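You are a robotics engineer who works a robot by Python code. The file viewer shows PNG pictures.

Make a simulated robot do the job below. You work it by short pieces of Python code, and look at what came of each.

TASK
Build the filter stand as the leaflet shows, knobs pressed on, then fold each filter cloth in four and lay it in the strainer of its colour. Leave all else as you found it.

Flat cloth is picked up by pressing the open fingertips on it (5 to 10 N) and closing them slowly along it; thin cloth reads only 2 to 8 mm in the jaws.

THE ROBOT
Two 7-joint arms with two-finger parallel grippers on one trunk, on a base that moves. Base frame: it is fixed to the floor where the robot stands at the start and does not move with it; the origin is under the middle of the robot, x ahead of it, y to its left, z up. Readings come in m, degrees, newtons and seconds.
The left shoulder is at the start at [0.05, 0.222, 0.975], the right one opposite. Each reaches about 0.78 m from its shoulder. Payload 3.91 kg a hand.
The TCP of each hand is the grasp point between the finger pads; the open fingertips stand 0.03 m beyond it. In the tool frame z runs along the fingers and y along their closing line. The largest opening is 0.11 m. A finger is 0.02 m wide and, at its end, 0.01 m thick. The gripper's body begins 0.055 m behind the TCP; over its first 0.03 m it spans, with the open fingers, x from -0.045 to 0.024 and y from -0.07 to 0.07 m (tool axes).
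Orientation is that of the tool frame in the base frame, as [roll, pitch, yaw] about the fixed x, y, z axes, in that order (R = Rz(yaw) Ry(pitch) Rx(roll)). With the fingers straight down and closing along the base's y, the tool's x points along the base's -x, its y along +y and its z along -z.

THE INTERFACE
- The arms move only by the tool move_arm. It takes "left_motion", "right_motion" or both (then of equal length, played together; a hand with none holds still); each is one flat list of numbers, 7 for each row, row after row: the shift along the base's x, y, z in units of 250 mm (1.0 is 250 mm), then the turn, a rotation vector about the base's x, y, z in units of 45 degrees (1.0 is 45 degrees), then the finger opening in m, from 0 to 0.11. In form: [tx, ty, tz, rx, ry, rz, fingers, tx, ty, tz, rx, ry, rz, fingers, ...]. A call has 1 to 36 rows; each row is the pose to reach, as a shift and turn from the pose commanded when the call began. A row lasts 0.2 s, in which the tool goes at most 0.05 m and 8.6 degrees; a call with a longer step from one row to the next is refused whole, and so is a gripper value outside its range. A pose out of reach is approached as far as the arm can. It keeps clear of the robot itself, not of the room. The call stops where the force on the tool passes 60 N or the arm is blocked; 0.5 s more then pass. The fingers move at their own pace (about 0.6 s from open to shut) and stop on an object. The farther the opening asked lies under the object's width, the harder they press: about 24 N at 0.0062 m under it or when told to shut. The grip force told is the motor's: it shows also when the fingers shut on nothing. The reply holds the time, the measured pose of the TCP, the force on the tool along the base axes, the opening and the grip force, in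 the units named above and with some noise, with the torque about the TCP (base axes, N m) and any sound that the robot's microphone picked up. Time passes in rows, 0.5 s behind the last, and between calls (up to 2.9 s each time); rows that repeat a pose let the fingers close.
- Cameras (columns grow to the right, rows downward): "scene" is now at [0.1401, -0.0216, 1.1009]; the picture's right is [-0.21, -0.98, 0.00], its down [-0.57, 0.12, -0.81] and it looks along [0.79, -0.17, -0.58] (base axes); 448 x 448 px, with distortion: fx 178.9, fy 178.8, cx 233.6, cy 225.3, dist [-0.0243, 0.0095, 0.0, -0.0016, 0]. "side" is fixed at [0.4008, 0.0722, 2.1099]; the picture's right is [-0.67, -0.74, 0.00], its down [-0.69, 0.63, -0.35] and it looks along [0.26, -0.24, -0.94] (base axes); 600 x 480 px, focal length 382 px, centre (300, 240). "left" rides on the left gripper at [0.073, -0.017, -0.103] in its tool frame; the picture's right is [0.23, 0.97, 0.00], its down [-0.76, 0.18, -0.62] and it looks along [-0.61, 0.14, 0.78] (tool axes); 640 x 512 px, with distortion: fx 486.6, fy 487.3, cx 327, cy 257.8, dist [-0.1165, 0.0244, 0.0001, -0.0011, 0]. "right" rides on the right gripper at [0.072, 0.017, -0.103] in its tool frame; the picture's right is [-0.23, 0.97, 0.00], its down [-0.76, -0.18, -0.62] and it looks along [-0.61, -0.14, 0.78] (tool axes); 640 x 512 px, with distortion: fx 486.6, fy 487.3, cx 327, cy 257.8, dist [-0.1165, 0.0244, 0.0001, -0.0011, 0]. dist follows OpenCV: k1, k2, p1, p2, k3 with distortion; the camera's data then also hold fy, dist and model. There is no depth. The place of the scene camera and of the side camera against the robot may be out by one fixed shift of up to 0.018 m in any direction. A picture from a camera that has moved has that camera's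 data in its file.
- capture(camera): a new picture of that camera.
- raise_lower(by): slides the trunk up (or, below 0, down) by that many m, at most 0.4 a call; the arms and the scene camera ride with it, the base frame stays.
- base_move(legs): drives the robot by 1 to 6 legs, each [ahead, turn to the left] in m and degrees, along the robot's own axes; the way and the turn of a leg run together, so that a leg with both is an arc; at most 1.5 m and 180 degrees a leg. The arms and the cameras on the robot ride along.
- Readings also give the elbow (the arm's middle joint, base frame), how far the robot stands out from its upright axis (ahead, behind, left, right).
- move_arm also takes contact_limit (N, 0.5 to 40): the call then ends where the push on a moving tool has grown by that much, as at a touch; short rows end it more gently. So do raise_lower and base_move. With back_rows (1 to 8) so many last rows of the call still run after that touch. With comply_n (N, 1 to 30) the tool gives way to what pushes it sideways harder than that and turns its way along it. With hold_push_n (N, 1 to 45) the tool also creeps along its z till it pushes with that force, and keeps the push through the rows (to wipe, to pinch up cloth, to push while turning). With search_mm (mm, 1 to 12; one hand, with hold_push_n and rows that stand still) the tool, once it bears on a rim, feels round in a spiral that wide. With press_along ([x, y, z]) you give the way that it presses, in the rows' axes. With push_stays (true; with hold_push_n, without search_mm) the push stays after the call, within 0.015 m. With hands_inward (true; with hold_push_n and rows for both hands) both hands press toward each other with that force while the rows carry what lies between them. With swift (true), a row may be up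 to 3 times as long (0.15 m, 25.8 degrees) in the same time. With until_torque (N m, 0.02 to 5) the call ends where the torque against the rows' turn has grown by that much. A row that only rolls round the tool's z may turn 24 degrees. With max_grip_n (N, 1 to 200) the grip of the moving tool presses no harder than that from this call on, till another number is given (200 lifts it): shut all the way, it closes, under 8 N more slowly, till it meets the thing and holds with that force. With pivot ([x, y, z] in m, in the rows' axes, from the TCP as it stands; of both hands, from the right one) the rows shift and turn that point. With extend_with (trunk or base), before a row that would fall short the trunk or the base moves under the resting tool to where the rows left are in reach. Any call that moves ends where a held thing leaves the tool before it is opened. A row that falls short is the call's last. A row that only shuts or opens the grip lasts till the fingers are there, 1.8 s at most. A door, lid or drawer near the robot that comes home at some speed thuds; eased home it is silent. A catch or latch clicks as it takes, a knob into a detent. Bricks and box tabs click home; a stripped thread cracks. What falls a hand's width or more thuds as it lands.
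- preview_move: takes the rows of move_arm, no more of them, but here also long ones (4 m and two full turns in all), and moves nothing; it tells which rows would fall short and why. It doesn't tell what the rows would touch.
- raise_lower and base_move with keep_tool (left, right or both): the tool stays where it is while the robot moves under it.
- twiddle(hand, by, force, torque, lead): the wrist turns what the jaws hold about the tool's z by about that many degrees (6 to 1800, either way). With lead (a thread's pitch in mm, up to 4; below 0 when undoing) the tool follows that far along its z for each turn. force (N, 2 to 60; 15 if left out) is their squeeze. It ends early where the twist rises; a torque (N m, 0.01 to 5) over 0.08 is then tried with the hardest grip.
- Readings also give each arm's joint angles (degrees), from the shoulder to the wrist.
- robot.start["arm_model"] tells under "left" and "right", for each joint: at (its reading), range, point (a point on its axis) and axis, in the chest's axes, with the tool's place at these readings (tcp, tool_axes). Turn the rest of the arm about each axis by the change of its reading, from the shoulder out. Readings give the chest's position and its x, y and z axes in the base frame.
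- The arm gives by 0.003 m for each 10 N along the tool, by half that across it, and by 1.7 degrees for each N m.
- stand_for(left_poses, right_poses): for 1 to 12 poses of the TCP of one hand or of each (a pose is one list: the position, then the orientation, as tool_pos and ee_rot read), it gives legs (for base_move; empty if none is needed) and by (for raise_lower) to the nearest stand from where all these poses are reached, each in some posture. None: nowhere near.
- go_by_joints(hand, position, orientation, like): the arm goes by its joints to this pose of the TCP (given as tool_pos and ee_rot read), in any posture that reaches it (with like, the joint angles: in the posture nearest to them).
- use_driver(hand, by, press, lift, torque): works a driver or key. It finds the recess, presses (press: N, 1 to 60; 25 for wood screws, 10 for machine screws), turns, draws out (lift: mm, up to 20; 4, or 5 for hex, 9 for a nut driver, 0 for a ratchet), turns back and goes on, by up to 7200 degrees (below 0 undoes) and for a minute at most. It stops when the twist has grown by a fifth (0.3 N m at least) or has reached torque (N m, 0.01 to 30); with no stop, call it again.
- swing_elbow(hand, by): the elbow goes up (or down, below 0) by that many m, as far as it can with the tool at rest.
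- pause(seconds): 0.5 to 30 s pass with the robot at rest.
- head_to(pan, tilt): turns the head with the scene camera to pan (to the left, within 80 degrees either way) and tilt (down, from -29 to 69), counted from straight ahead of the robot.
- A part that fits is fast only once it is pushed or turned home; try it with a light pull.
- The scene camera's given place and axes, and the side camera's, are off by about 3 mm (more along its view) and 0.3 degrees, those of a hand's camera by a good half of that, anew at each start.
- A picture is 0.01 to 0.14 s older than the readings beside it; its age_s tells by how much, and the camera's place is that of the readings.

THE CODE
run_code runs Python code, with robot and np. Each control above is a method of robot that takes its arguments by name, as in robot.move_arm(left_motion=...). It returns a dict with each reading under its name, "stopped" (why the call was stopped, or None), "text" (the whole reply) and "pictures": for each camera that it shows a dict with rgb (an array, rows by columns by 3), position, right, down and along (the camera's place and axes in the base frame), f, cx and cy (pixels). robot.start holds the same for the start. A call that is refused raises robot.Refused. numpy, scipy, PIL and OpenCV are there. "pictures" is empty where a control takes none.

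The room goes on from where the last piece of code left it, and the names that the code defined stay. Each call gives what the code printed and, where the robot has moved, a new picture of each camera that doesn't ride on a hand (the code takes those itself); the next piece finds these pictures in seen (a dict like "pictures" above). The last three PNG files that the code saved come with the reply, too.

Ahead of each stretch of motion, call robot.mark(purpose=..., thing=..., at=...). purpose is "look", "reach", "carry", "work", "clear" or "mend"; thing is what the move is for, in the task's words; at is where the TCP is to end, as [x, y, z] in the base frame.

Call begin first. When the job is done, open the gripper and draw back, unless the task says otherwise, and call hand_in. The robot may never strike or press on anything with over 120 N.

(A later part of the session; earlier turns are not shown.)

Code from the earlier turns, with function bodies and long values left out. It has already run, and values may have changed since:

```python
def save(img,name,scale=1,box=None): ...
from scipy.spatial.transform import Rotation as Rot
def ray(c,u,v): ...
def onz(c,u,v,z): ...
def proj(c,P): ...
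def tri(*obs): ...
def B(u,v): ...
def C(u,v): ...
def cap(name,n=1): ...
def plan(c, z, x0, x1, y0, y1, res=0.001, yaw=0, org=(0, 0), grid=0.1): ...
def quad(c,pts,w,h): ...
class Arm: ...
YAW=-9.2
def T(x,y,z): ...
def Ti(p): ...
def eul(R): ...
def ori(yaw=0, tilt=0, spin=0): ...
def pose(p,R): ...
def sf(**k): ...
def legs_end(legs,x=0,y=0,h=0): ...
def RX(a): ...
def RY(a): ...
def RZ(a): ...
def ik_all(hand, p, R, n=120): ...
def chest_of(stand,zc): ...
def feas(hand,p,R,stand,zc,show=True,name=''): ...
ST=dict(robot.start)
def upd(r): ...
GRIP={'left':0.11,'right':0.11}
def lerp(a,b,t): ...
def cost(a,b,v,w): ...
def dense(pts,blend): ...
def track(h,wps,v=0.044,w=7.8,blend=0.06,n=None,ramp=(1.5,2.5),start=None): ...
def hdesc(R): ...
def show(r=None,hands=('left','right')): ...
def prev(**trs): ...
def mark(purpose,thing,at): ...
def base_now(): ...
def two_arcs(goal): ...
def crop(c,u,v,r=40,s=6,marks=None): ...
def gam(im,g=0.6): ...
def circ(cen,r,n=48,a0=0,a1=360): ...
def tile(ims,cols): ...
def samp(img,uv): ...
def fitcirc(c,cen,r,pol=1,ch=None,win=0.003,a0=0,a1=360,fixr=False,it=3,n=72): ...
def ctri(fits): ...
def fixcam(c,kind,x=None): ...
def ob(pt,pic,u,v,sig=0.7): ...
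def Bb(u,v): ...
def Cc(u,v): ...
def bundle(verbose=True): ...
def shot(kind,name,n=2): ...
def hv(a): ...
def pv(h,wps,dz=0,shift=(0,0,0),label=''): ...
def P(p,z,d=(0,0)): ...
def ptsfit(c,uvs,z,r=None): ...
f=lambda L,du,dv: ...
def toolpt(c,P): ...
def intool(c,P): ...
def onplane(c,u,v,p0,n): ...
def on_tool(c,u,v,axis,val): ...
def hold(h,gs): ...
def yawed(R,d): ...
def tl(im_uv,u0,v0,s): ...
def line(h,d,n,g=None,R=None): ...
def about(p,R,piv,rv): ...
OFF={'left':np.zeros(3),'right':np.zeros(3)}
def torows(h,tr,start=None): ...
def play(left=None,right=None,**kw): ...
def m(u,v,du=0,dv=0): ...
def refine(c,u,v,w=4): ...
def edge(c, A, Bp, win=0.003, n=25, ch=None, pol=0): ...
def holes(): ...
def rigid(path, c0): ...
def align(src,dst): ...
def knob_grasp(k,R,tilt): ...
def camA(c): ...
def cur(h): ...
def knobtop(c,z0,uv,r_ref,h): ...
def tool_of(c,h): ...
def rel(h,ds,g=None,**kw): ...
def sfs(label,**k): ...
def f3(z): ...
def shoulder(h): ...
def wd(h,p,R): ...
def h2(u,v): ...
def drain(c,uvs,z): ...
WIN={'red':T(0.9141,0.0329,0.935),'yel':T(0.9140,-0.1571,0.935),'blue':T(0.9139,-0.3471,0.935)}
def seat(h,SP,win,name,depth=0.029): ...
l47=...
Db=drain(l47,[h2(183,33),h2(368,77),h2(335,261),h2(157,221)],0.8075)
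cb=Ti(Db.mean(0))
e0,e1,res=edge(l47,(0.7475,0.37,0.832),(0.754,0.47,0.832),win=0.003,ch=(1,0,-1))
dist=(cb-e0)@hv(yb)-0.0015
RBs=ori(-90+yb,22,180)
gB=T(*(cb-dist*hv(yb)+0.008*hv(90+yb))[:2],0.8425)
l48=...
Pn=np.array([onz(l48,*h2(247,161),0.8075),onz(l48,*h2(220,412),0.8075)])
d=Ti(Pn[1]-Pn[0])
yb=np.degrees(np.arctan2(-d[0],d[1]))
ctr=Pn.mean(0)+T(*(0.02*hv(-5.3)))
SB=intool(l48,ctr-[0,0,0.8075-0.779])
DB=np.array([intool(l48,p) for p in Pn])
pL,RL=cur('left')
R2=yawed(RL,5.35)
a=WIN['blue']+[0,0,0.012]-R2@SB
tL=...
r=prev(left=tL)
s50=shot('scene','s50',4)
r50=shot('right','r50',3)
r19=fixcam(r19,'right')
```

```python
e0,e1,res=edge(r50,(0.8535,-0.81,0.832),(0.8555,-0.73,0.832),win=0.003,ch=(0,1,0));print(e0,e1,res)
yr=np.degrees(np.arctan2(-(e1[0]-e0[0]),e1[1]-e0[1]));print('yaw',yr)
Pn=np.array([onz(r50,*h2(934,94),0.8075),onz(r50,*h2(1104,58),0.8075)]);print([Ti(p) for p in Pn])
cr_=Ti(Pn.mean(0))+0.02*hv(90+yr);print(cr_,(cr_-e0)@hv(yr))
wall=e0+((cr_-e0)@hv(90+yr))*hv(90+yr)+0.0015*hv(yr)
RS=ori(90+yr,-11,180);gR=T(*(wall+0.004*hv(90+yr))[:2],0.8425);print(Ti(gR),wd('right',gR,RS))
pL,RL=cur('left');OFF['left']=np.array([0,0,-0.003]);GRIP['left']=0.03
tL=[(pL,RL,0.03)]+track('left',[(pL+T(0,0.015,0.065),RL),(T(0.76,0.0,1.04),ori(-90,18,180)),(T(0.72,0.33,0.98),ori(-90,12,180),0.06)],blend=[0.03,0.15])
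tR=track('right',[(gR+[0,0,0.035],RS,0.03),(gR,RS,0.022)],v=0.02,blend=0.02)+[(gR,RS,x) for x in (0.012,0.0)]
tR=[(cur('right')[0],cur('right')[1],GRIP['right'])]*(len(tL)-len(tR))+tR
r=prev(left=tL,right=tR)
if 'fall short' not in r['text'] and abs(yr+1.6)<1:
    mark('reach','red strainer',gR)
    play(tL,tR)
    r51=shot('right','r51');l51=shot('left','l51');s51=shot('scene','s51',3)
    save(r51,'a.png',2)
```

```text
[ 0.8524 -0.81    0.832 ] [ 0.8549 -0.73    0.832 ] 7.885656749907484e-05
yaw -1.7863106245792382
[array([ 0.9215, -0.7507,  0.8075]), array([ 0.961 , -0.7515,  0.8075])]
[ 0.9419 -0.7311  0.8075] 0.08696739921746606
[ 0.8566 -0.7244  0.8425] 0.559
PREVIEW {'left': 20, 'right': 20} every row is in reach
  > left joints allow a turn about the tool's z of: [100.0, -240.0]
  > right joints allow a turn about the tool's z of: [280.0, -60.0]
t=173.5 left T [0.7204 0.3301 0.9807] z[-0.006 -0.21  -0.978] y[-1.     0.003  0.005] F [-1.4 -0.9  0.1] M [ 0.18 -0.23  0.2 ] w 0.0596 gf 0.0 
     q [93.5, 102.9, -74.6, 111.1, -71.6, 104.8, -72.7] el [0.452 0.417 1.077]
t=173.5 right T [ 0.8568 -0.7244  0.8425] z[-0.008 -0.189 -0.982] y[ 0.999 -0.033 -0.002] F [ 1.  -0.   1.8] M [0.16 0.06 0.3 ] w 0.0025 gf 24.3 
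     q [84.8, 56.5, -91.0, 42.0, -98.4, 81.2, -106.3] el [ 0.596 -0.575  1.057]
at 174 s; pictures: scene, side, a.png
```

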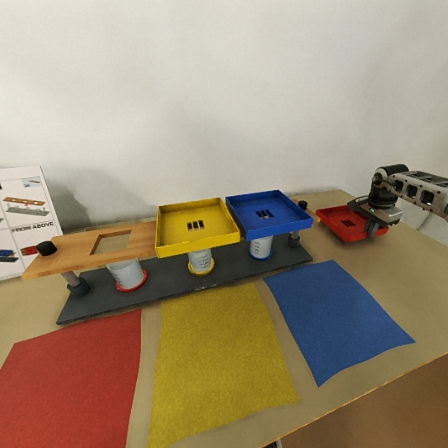

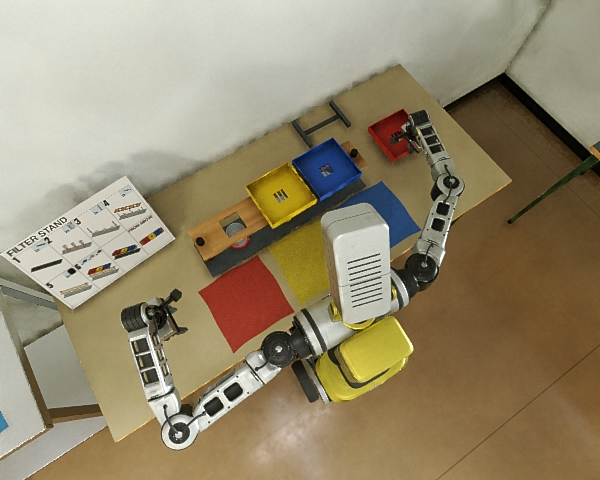

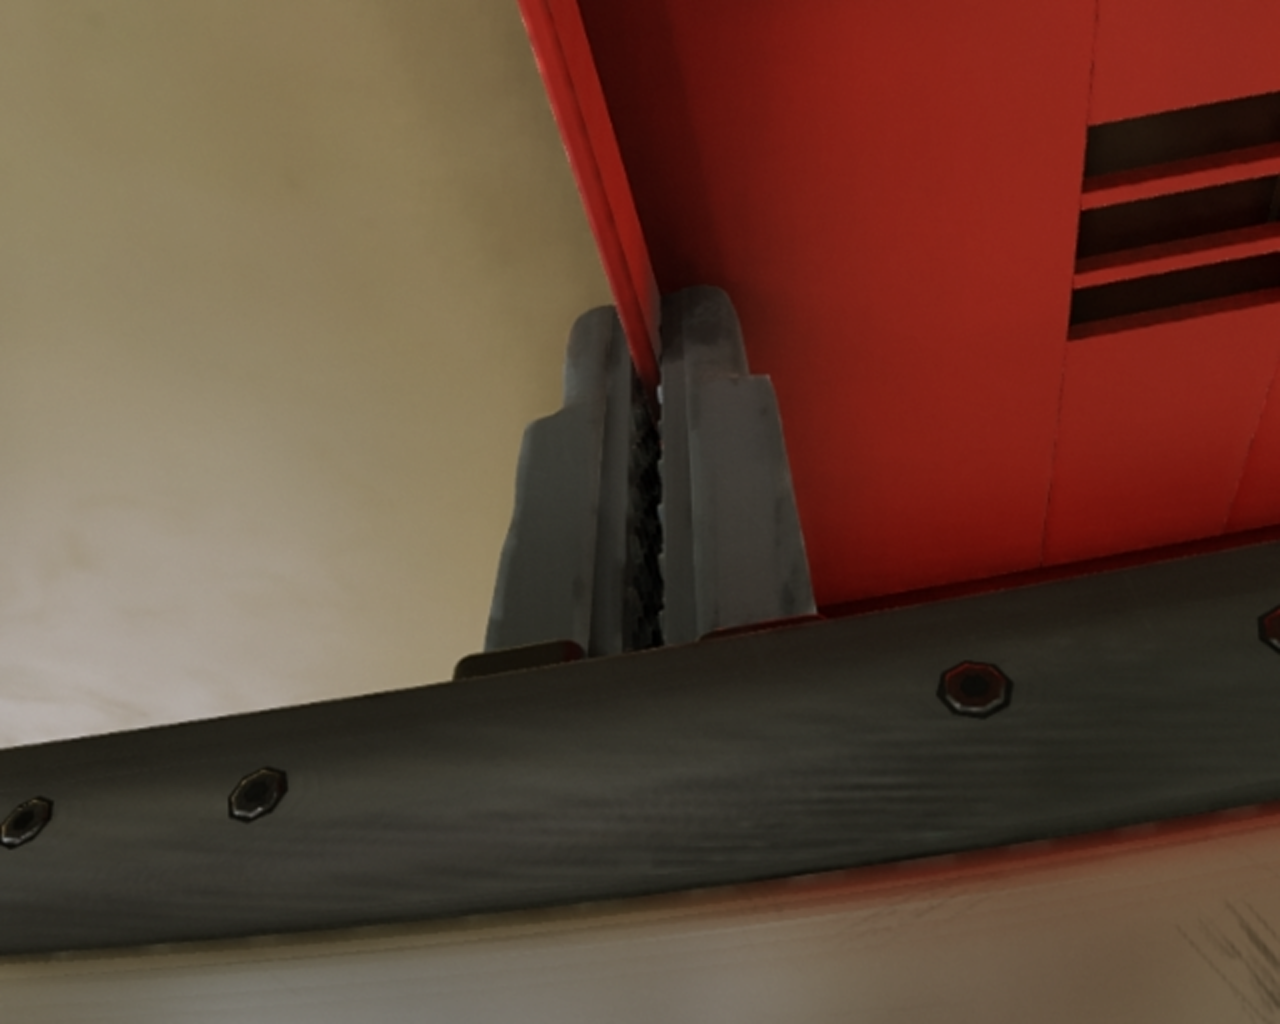

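```python
Pn=np.array([onz(r51,*h2(1088,127),0.8075),onz(r51,*h2(1068,341),0.8075)]);d=Ti(Pn[0]-Pn[1]);print(np.degrees(np.arctan2(-d[0],d[1])),np.linalg.norm(d))
ctr=Pn.mean(0)+T(*(0.02*hv(-1.8)));print(Ti(ctr))
SR=intool(r51,ctr-[0,0,0.8075-0.779]);DR=np.array([intool(r51,p) for p in Pn]);print(SR)
pR,RR=cur('right');R2=yawed(RR,1.85);a=WIN['red']+[0,0,0.012]-R2@SR;print(wd('right',a,R2))
tR=track('right',[(pR+T(-0.004,0.004,0.06),RR),(pR+T(-0.03,0.09,0.208),RR),(a+T(0,-0.05,0.04),R2),(a,R2)],blend=[0.03,0.06,0.03],v=0.044,ramp=(3,3))
print(max(wd('right',p,R) for p,R,g in tR))
r=prev(right=tR)
if 'fall short' not in r['text']:
    mark('carry','red strainer',a)
    play(right=tR);print(Ti(ST['chest position']))
    r52=shot('right','r52');s52=shot('scene','s52',4)
    save(crop(r52,470,170,170,2,proj(r52,toolpt(r52,DR))),'a.png');save(gam(crop(s52,115,225,60,8)),'b.png')
```

```text
-1.5144867465826717 0.03969734344294647
[ 0.9435 -0.7317  0.8075]
[0.0076 0.0869 0.063 ]
0.571
0.571
PREVIEW {'right': 24} right hand would fall short: row 22, 23, 24 (row 22: joint 2 at its end (1 is at the shoulder); short by 0.006 m and 0.0 degrees; no clear posture reaches the last pose from here; it does with the tool turned by [15.0, -2.0, 0.0] degrees about the base axes; with extend_with the robot looks for a place from which the rows are in reach)
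at 174 s; pictures: scene, side
```

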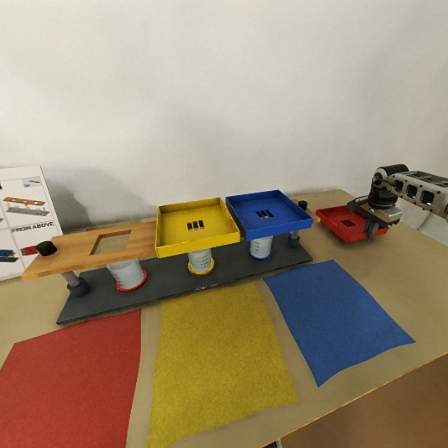

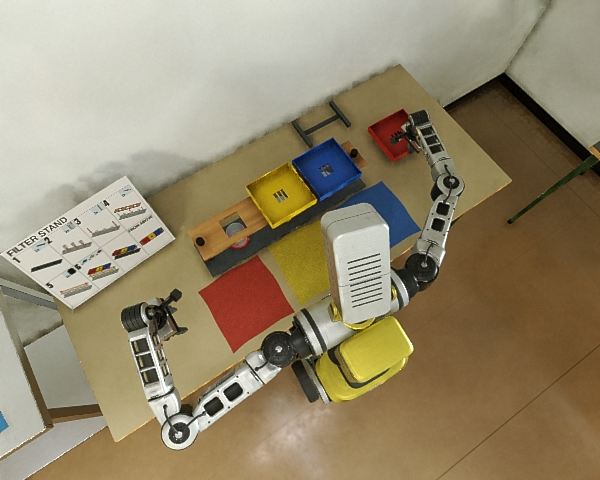

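```python
def chest_now():
    A=np.array(ST['chest axes']);p=Ti(ST['chest position']);return p[0],p[1],np.degrees(np.arctan2(A[0,1],A[0,0]))-YAW
def premap(p,R,b_now,b_fut):
    Q=RZ(np.radians(b_now[2]-b_fut[2]));return T(b_now[0],b_now[1],0)+Q@(p-T(b_fut[0],b_fut[1],0)),Q@R
legs=[[-0.058,24.0]];bn=chest_now();bf=legs_end(legs,*bn);print(bn,bf)
pa,Ra=premap(a+[0,0,0.04],R2,bn,bf);print(Ti(pa))
tR=track('right',[(pR+T(-0.004,0.004,0.06),RR),(pR+T(-0.03,0.09,0.208),RR),(pa,Ra)],blend=[0.03,0.06],v=0.044,ramp=(3,3))
r=prev(right=tR)
if 'fall short' not in r['text']:
    mark('carry','red strainer',a)
    play(right=tR)
    r=upd(robot.base_move(legs=legs));show(r);print(chest_now())
    r52=shot('right','r52');s52=shot('scene','s52',4)
    pR,RR=cur('right');print('spout',Ti(pR+RR@SR))
    save(crop(r52,470,170,170,2,proj(r52,toolpt(r52,DR))),'a.png');save(s52,'b.png',2.5)
```

```text
(np.float64(0.40567084661231706), np.float64(-0.0979002257854695), np.float64(-4.916841877370253)) (np.float64(0.3485333588664654), np.float64(-0.10500002080541936), np.float64(19.083158122629747))
[ 0.901  -0.1625  1.0505]
PREVIEW {'right': 19} every row is in reach
  > right joints allow a turn about the tool's z of: [200.0, -150.0]
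t=177.9 right T [ 0.9001 -0.1627  1.0492] z[-0.084 -0.173 -0.981] y[ 0.914 -0.406 -0.007] F [ 0.1 -0.3 -0.6] M [ 0.09 -0.09  0.24] w 0.0025 gf 24.0 
     q [116.1, -0.3, -104.2, 53.0, -64.4, 105.6, -20.4] el [ 0.706 -0.326  1.201]
t=179.6 left T [0.4642 0.4143 0.9812] z[ 0.079 -0.194 -0.978] y[-0.916 -0.401  0.005] F [-1.  -1.8  0.8] M [ 0.27 -0.04  0.02] w 0.0596 gf 0.0 
     q [93.5, 102.8, -74.5, 111.0, -71.6, 104.8, -72.8] el [0.183 0.384 1.077]
t=179.6 right T [0.8284 0.0349 1.0491] z[-0.004 -0.191 -0.982] y[ 1.    -0.002 -0.003] F [ 0.   0.5 -0.1] M [-0.06  0.09  0.3 ] w 0.0025 gf 24.0 
     q [116.2, 0.0, -104.2, 53.4, -64.5, 105.4, -20.2] el [ 0.716 -0.194  1.201]
(np.float64(0.34913228148408065), np.float64(-0.10533532183328001), np.float64(18.95904245791101))
spout [0.9151 0.0302 0.9855]
at 180 s; pictures: scene, side, a.png, b.png
```

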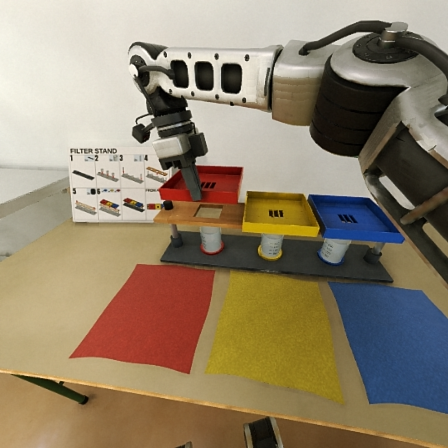

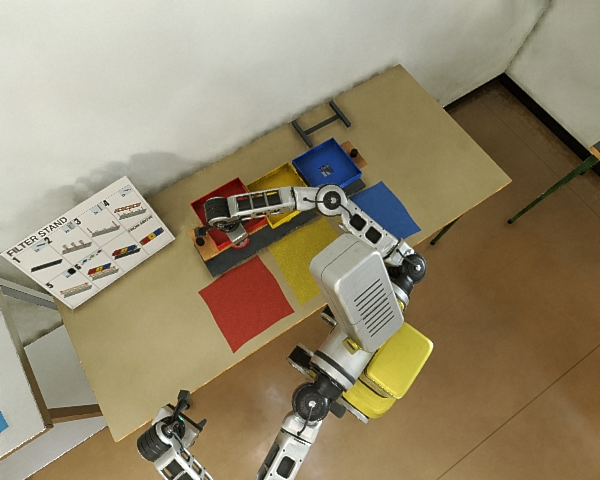

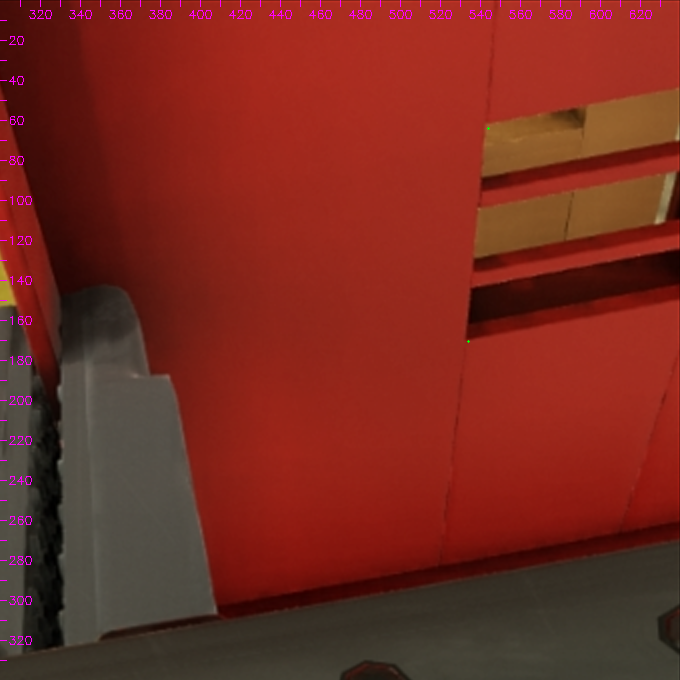

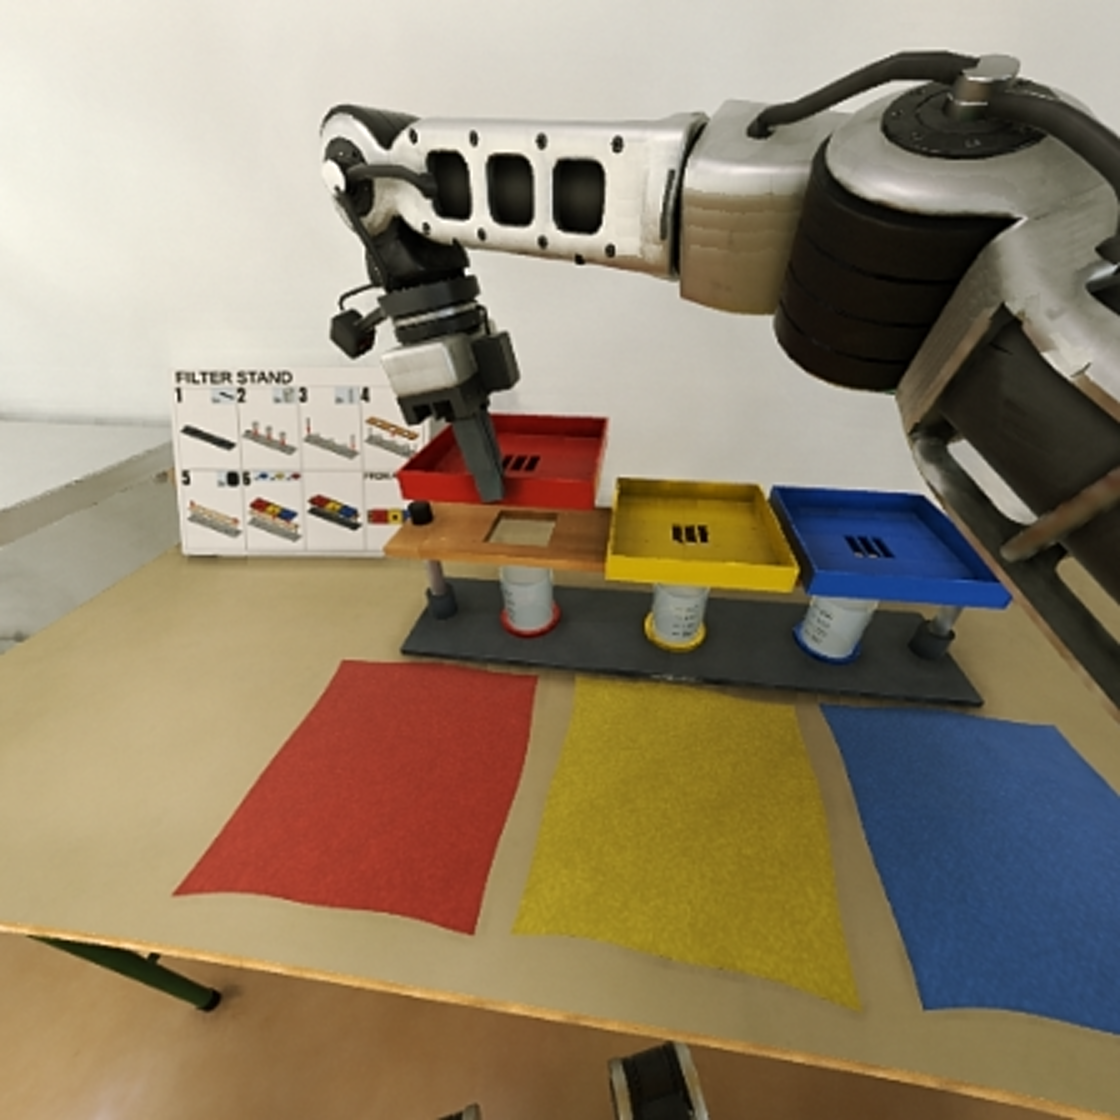

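```python
pR,RR=cur('right');R2=ori(90,-11,180);a=WIN['red']+[0,0,0.008]-R2@SR
mark('carry','red strainer',a-[0,0,0.033])
play(right=track('right',[(a,R2)],v=0.02))
seat('right',SR,WIN['red'],'red strainer',0.028)
r53=shot('right','r53');s53=shot('scene','s53',4);sd53=shot('side','sd53',4)
save(gam(crop(s53,210,200,60,8)),'a.png')
save(plan(sd53,0.78,0.5,0.9,-0.65,0.35,0.000625,yaw=YAW,grid=0.05),'b.png')
save(plan(s53,0.78,0.5,0.9,-0.65,0.35,0.000625,yaw=YAW,grid=0.05),'c.png')
```

```text
> right joints allow a turn about the tool's z of: [200.0, -150.0]
t=181.8 right T [0.8265 0.038  1.0074] z[-0.002 -0.191 -0.982] y[ 1.    -0.002 -0.002] F [-0.2 -1.2 -0.2] M [ 0.19 -0.07 -0.02] w 0.0025 gf 23.9 
     q [112.7, 1.3, -105.4, 58.2, -66.2, 100.7, -17.3] el [ 0.726 -0.196  1.185]
offset [ 0.0008 -0.0003 -0.0089]
  > right joints allow a turn about the tool's z of: [200.0, -150.0]
t=183.8 right T [0.8269 0.0375 0.9724] z[ 0.01  -0.193 -0.981] y[ 1.    -0.001  0.01 ] F [-1.5  0.2  5. ] M [ 0.06 -0.48  0.  ] w 0.0025 gf 23.9 
     q [109.8, 2.2, -106.8, 61.6, -68.4, 96.7, -15.3] el [ 0.732 -0.199  1.17 ]
spout [0.9145 0.0328 0.91  ]
at 184 s; pictures: scene, side, a.png, b.png, c.png
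```

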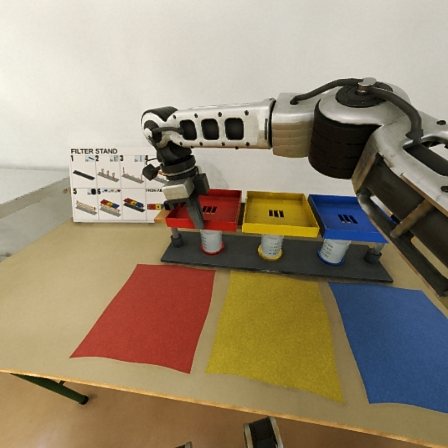

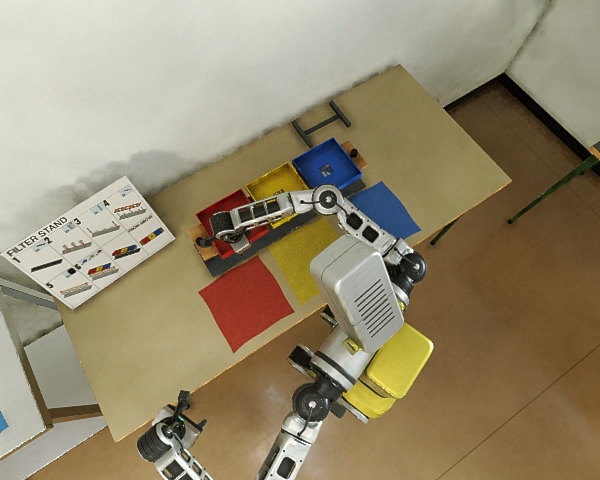

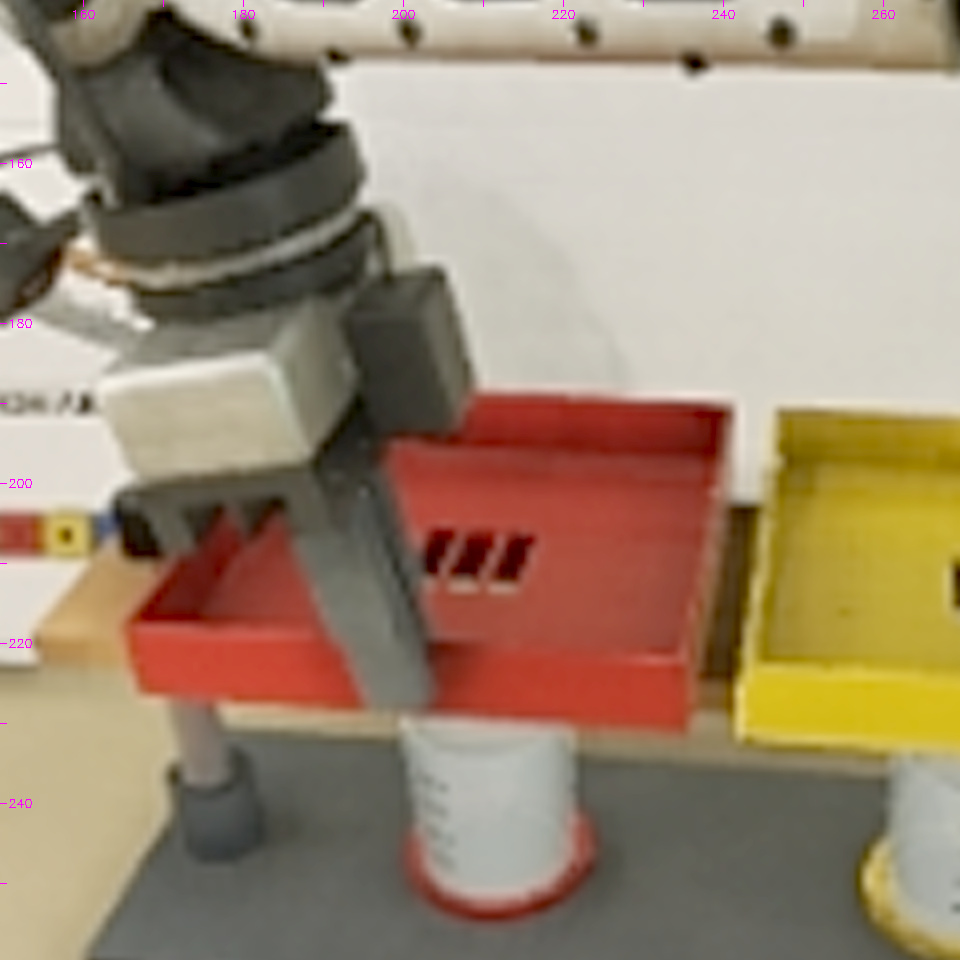

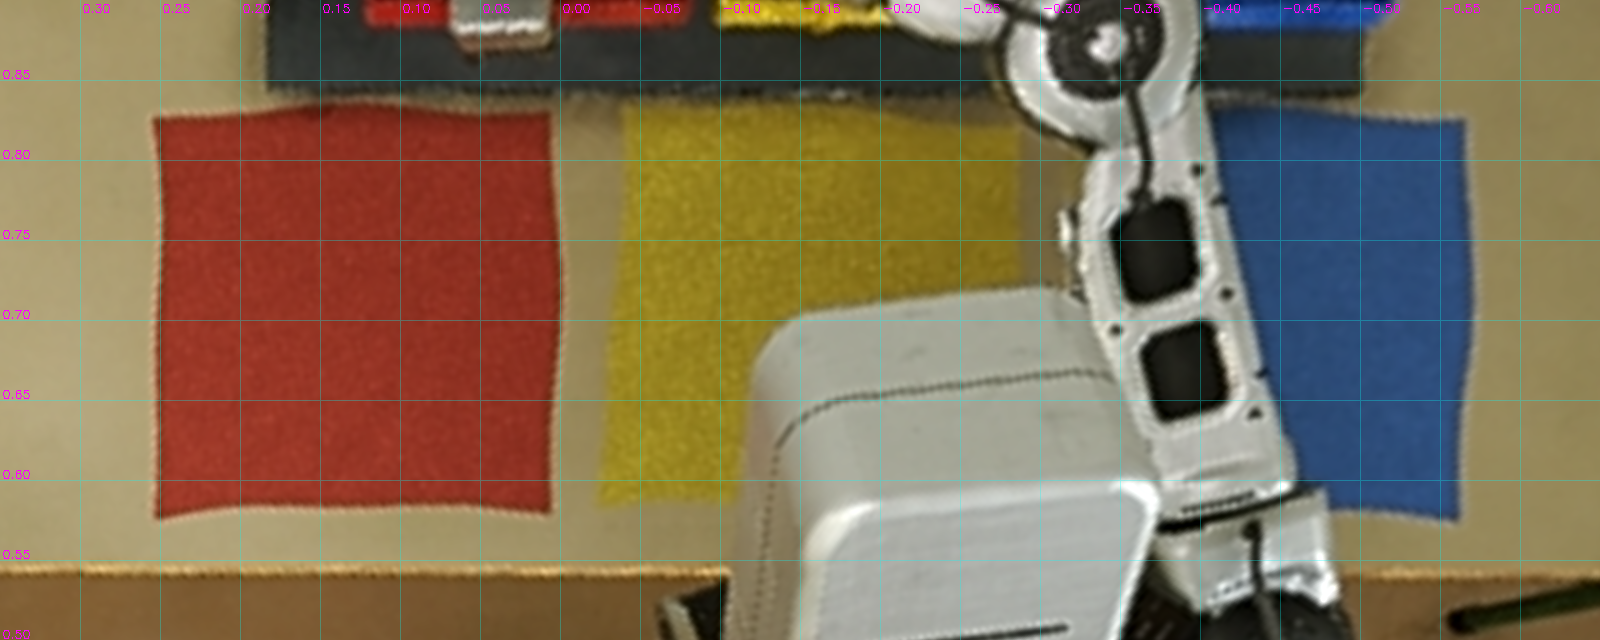

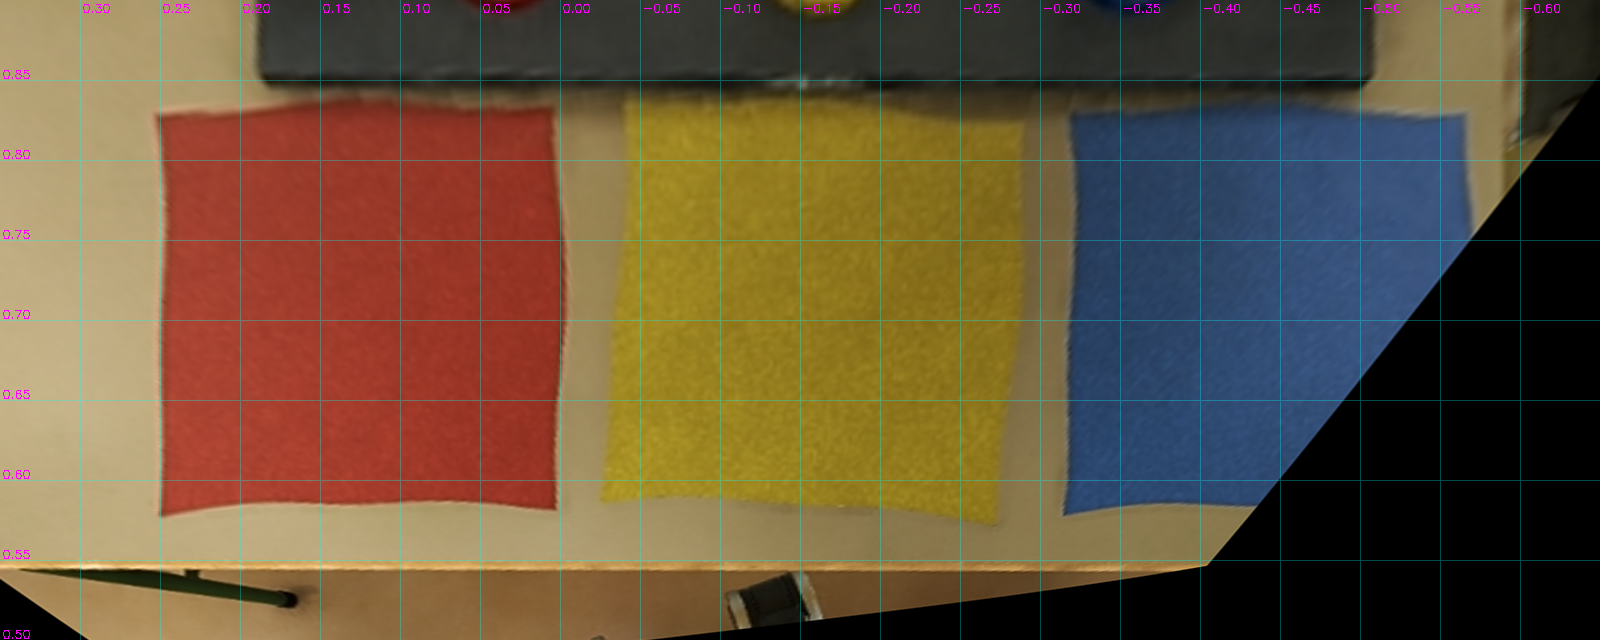

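```python
def lean(R,deg): return Rot.from_rotvec(np.radians(T(0,-deg,0))).as_matrix()@R     # fingers swing away from the robot
def tcp_for(tip,R): return tip-0.03*R[:,2]
def pv2(L,Rr,label='',dz=0):
    k={}
    for h,w in (('left',L),('right',Rr)): k[h+'_motion']=torows(h,[(x[0]-[0,0,dz],x[1],GRIP[h]) for x in w])
    print(label,robot.preview_move(**k)['text'])
for tilt in (8,12):
 for dz in (0,0.06):
  for ln in (20,30):
    RL1=ori(-90,tilt,180);RR1=ori(90,tilt,180)
    L=[(T(0.70,0.26,0.95),RL1),(tcp_for(T(0.7035,0.229,0.782),RL1),RL1),(tcp_for(T(0.755,0.229,0.89),lean(RL1,ln/2)),lean(RL1,ln/2)),(tcp_for(T(0.65,0.229,0.79),lean(RL1,ln)),lean(RL1,ln)),(tcp_for(T(0.61,0.25,0.85),lean(RL1,ln)),lean(RL1,ln))]
    Rr=[(T(0.75,0.02,1.03),RR1),(tcp_for(T(0.7055,0.021,0.782),RR1),RR1),(tcp_for(T(0.755,0.021,0.89),lean(RR1,ln/2)),lean(RR1,ln/2)),(tcp_for(T(0.65,0.021,0.79),lean(RR1,ln)),lean(RR1,ln)),(tcp_for(T(0.61,0.0,0.85),lean(RR1,ln)),lean(RR1,ln))]
    pv2(L,Rr,(tilt,dz,ln),dz)
```

```text
(8, 0, 20) every row is in reach
(8, 0, 30) every row is in reach
(8, 0.06, 20) every row is in reach
(8, 0.06, 30) every row is in reach
(12, 0, 20) every row is in reach
(12, 0, 30) every row is in reach
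(12, 0.06, 20) every row is in reach
(12, 0.06, 30) every row is in reach
at 184 s; pictures: scene, side
```

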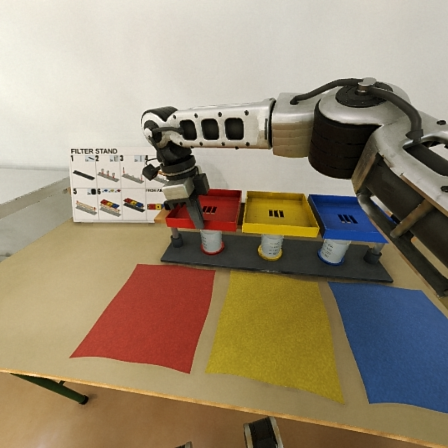

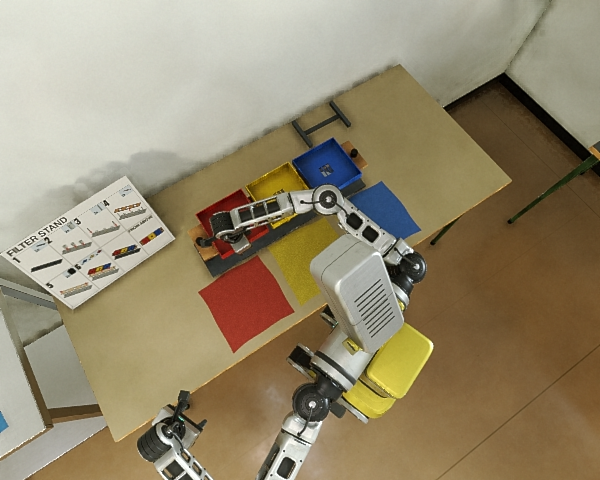

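```python
import inspect
cs=shot('scene','s50',3); cd=shot('side','d50',3); cr=shot('right','r50',2)
save(cs,'a.png',2); save(cd,'b.png',1.6); save(cr,'c.png',1.2)
show()
```

```text
t=183.8 left T [0.4628 0.4144 0.9813] z[ 0.081 -0.193 -0.978] y[-0.915 -0.403  0.003] F [-0.8 -1.1  1.3] M [ 0.21 -0.01 -0.03] w 0.0596 gf 0.1 
     q [93.5, 102.8, -74.5, 111.0, -71.6, 104.8, -72.8] el [0.183 0.384 1.077]
t=183.8 right T [0.8269 0.0375 0.9724] z[ 0.01  -0.193 -0.981] y[ 1.    -0.001  0.01 ] F [-1.5  0.2  5. ] M [ 0.06 -0.48  0.  ] w 0.0025 gf 23.9 
     q [109.8, 2.2, -106.8, 61.6, -68.4, 96.7, -15.3] el [ 0.732 -0.199  1.17 ]
at 184 s; pictures: a.png, b.png, c.png
```

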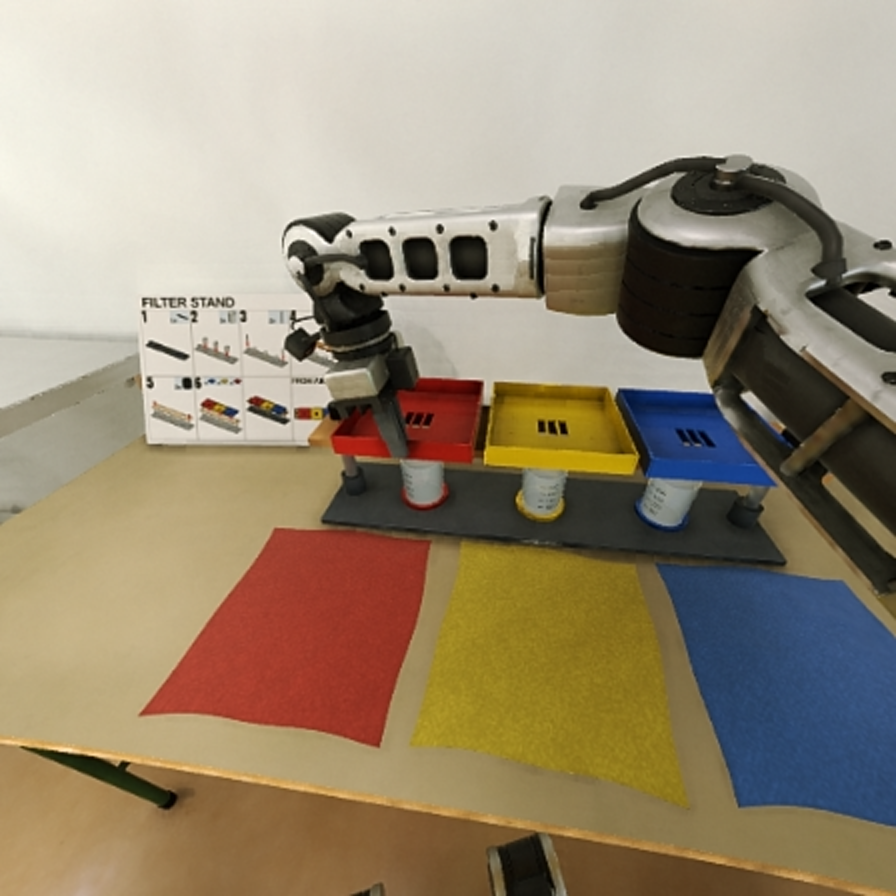

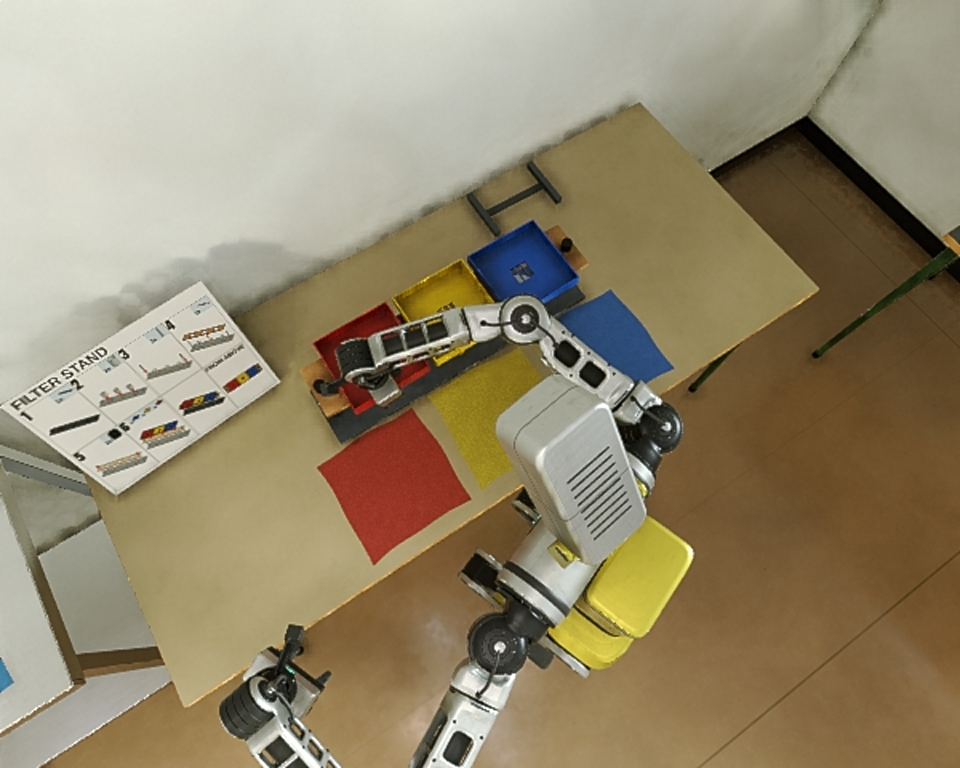

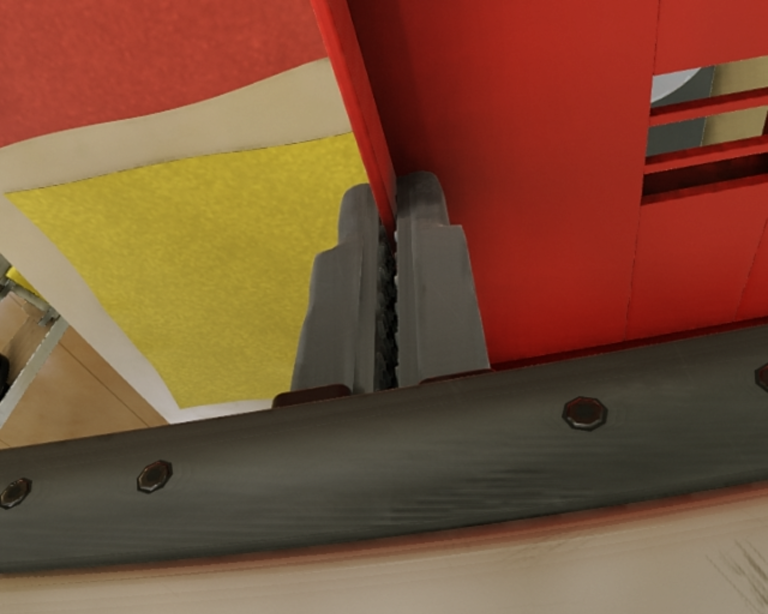

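```python
OFF['right']=np.array([0,0,-0.003])
pR,RR=cur('right'); pL,RL=cur('left')
oL=ori(-90,8,180); oR=ori(90,8,180)
tipL=T(0.7035,0.229,0.779); tipR=T(0.7055,0.021,0.779)
hovL=tcp_for(tipL+[0,0,0.03],oL); hovR=tcp_for(tipR+[0,0,0.03],oR)
mark('clear','red strainer',pR+[0,0,0.045])
play(right=[(pR-[0,0,0.001],RR,0.015),(pR,RR,0.03),(pR,RR,0.03)])
pR,RR=cur('right')
trR=track('right',[(pR+[0,0,0.05],RR,0.03),(T(0.715,0.02,1.02),ori(90,0,180),0.06),(hovR,oR,0.06)],blend=0.04)
trL=track('left',[(T(0.66,0.27,0.95),ori(-85,9,180),0.06),(hovL,oL,0.06)],n=len(trR))
prev(left=trL,right=trR)
print(len(trR)); print(np.array([Ti(t[0]) for t in trR]).round(3))
```

```text
> right joints allow a turn about the tool's z of: [200.0, -150.0]
t=184.5 right T [0.8279 0.0374 0.9728] z[ 0.001 -0.194 -0.981] y[ 1.    -0.001  0.002] F [-0.9 -0.8  1.5] M [ 0.18 -0.32  0.06] w 0.0304 gf 0.0 
     q [109.7, 2.1, -106.7, 61.0, -68.2, 97.1, -15.7] el [ 0.732 -0.199  1.169]
PREVIEW {'left': 10, 'right': 10} every row is in reach
10
[[0.828 0.037 0.986]
 [0.815 0.035 1.018]
 [0.776 0.029 1.022]
 [0.737 0.023 1.018]
 [0.714 0.02  0.988]
 [0.711 0.019 0.949]
 [0.709 0.018 0.909]
 [0.707 0.017 0.871]
 [0.706 0.017 0.847]
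 [0.706 0.017 0.839]]
at 185 s; pictures: scene, side
```

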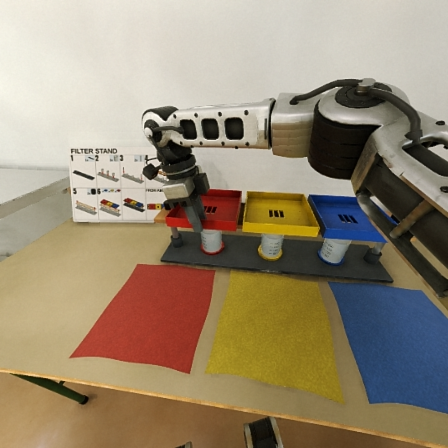

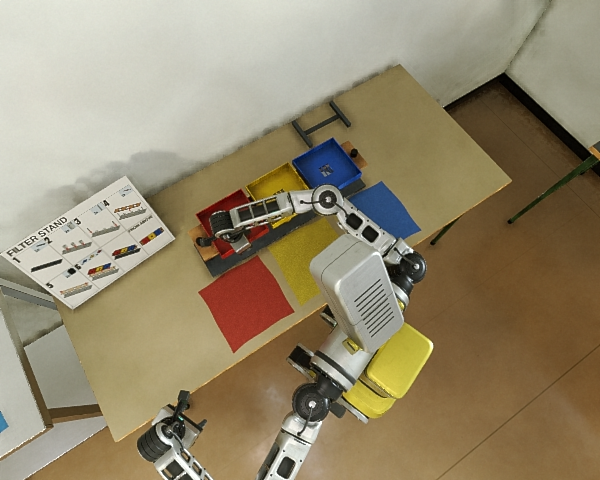

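```python
mark('reach','red filter cloth',hovR)
trR=track('right',[(pR+[0,0,0.055],RR,0.03),(T(0.715,0.02,1.02),ori(90,0,180),0.06),(hovR,oR,0.06)],blend=0.04,n=12)
trL=track('left',[(T(0.66,0.27,0.95),ori(-85,9,180),0.06),(hovL,oL,0.06)],n=12)
play(left=trL,right=trR)
cl=shot('left','l51',2); cr=shot('right','r51',2)
save(cl,'a.png',1.3); save(cr,'b.png',1.3)
save(np.hstack([plan(c,0.780,0.54,0.87,-0.06,0.31,0.0006,yaw=YAW,grid=0.05) for c in (cl,cr)]),'c.png')
```

```text
> left joints allow a turn about the tool's z of: [110.0, -230.0]
  > right joints allow a turn about the tool's z of: [180.0, -180.0]
t=187.4 left T [0.7038 0.2331 0.8385] z[ 0.001 -0.143 -0.99 ] y[-1.     0.003 -0.002] F [-0.9 -1.8  0.9] M [ 0.21 -0.06  0.01] w 0.0596 gf 0.1 
     q [79.2, 49.7, -84.4, 99.7, -90.3, 84.3, -59.9] el [0.447 0.391 1.037]
t=187.4 right T [0.7053 0.0165 0.8392] z[-0.003  0.141 -0.99 ] y[ 1.     0.    -0.003] F [ 0.2 -0.4  1.1] M [-0.08 -0.06  0.12] w 0.0601 gf 0.1 
     q [102.9, 17.7, -112.7, 108.0, -85.9, 60.8, 16.7] el [ 0.76  -0.276  1.13 ]
at 187 s; pictures: scene, side, a.png, b.png, c.png
```

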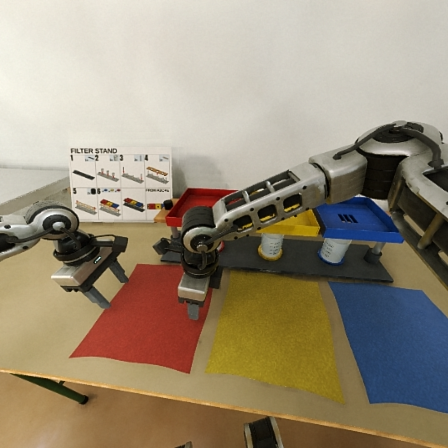

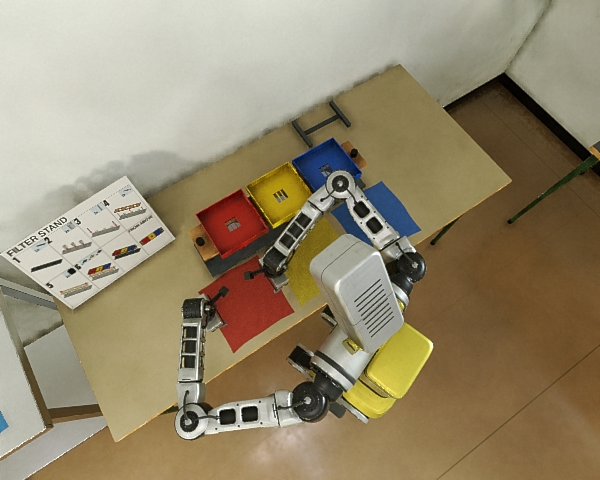

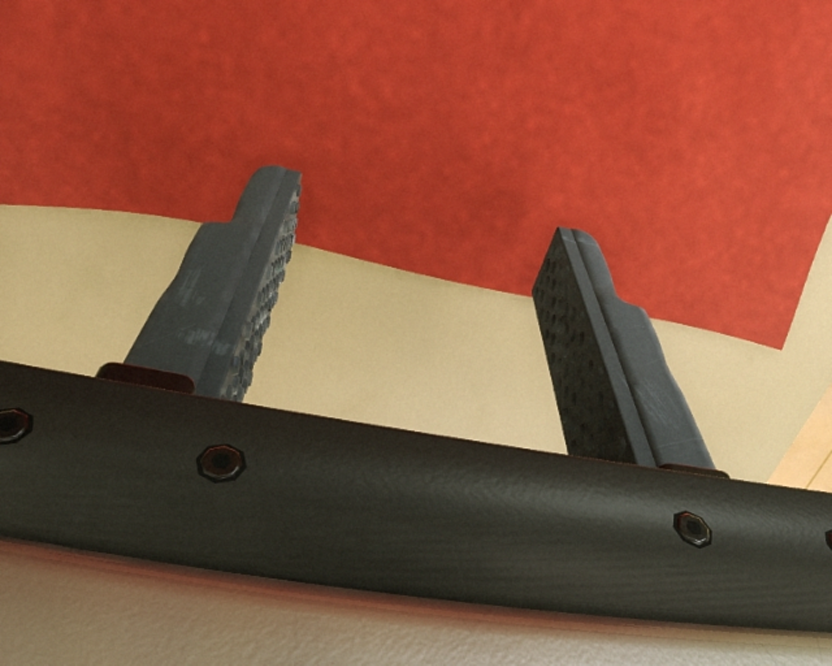

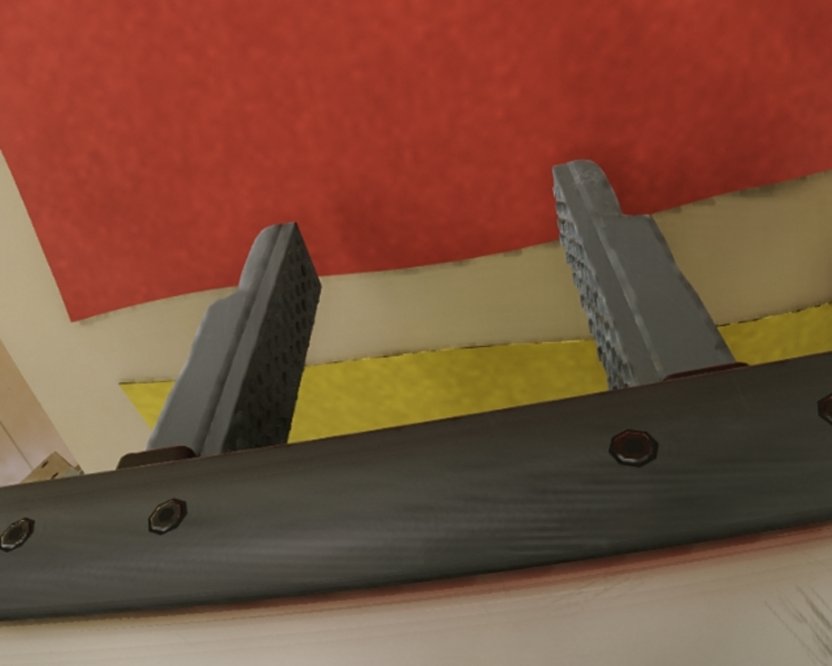

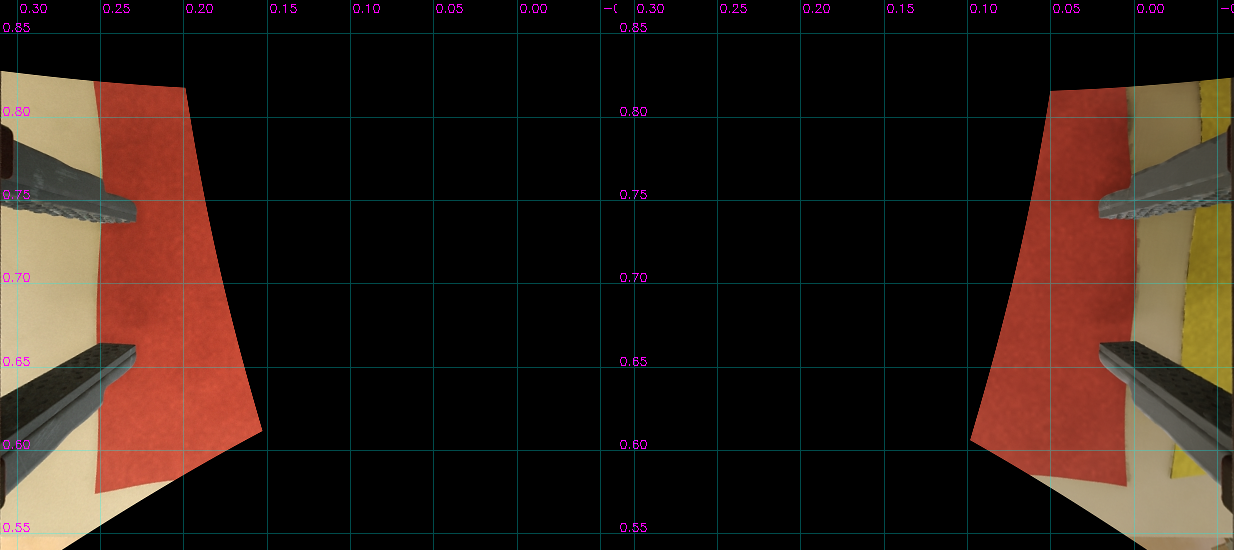

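```python
zt=0.0045
aL=tcp_for(tipL+[0,0,zt],oL); aR=tcp_for(tipR+[0,0,zt],oR)
mark('reach','red filter cloth',aR)
play(left=track('left',[(aL,oL,0.06)],n=3),right=track('right',[(aR,oR,0.06)],n=3))
gs=[0.06]*5+list(np.round(np.arange(0.055,-0.001,-0.005),4).clip(0))+[0,0]
mark('work','red filter cloth',aR-[0,0,0.003])
r=play(left=hold('left',gs),right=hold('right',gs),hold_push_n=7,press_along=[0,0,-1])
cl=shot('left','l52',2); cr=shot('right','r52',2); cs=shot('scene','s52',3)
save(cl,'a.png',1.3); save(cr,'b.png',1.3); save(cs,'c.png',3,box=(20,200,300,420))
```

```text
> left joints allow a turn about the tool's z of: [110.0, -230.0]
  > right joints allow a turn about the tool's z of: [150.0, -190.0]
t=188.4 left T [0.7034 0.2335 0.8133] z[ 0.001 -0.134 -0.991] y[-1.    -0.005 -0.   ] F [-1.5 -1.4  0.4] M [ 0.24 -0.3   0.1 ] w 0.0596 gf 0.0 
     q [76.7, 49.3, -85.7, 98.9, -92.8, 81.7, -59.7] el [0.448 0.389 1.027]
t=188.4 right T [0.7051 0.017  0.813 ] z[ 0.005  0.141 -0.99 ] y[1.    0.001 0.005] F [-0.5  1.   1.7] M [-0.37 -0.14  0.18] w 0.0601 gf 0.1 
     q [100.1, 16.6, -114.9, 107.2, -89.9, 58.6, 18.2] el [ 0.762 -0.27   1.116]
  > left joints allow a turn about the tool's z of: [110.0, -230.0]
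  > right joints allow a turn about the tool's z of: [150.0, -190.0]
t=197.5 left T [0.7039 0.233  0.8118] z[ 0.001 -0.131 -0.991] y[-1.    -0.005 -0.   ] F [-1.1 -2.6  7.3] M [0.36 0.02 0.09] w 0.0025 gf 24.0 
     q [76.5, 48.9, -85.6, 98.6, -93.1, 81.8, -59.7] el [0.449 0.388 1.026]
t=197.5 right T [0.7052 0.0176 0.8108] z[ 0.002  0.146 -0.989] y[1.    0.006 0.003] F [0.6 1.3 6.8] M [-0.14 -0.06  0.17] w 0.0034 gf 4.5 
     q [99.5, 16.7, -114.9, 106.9, -90.2, 58.3, 17.6] el [ 0.762 -0.27   1.113]
at 198 s; pictures: scene, side, a.png, b.png, c.png
```

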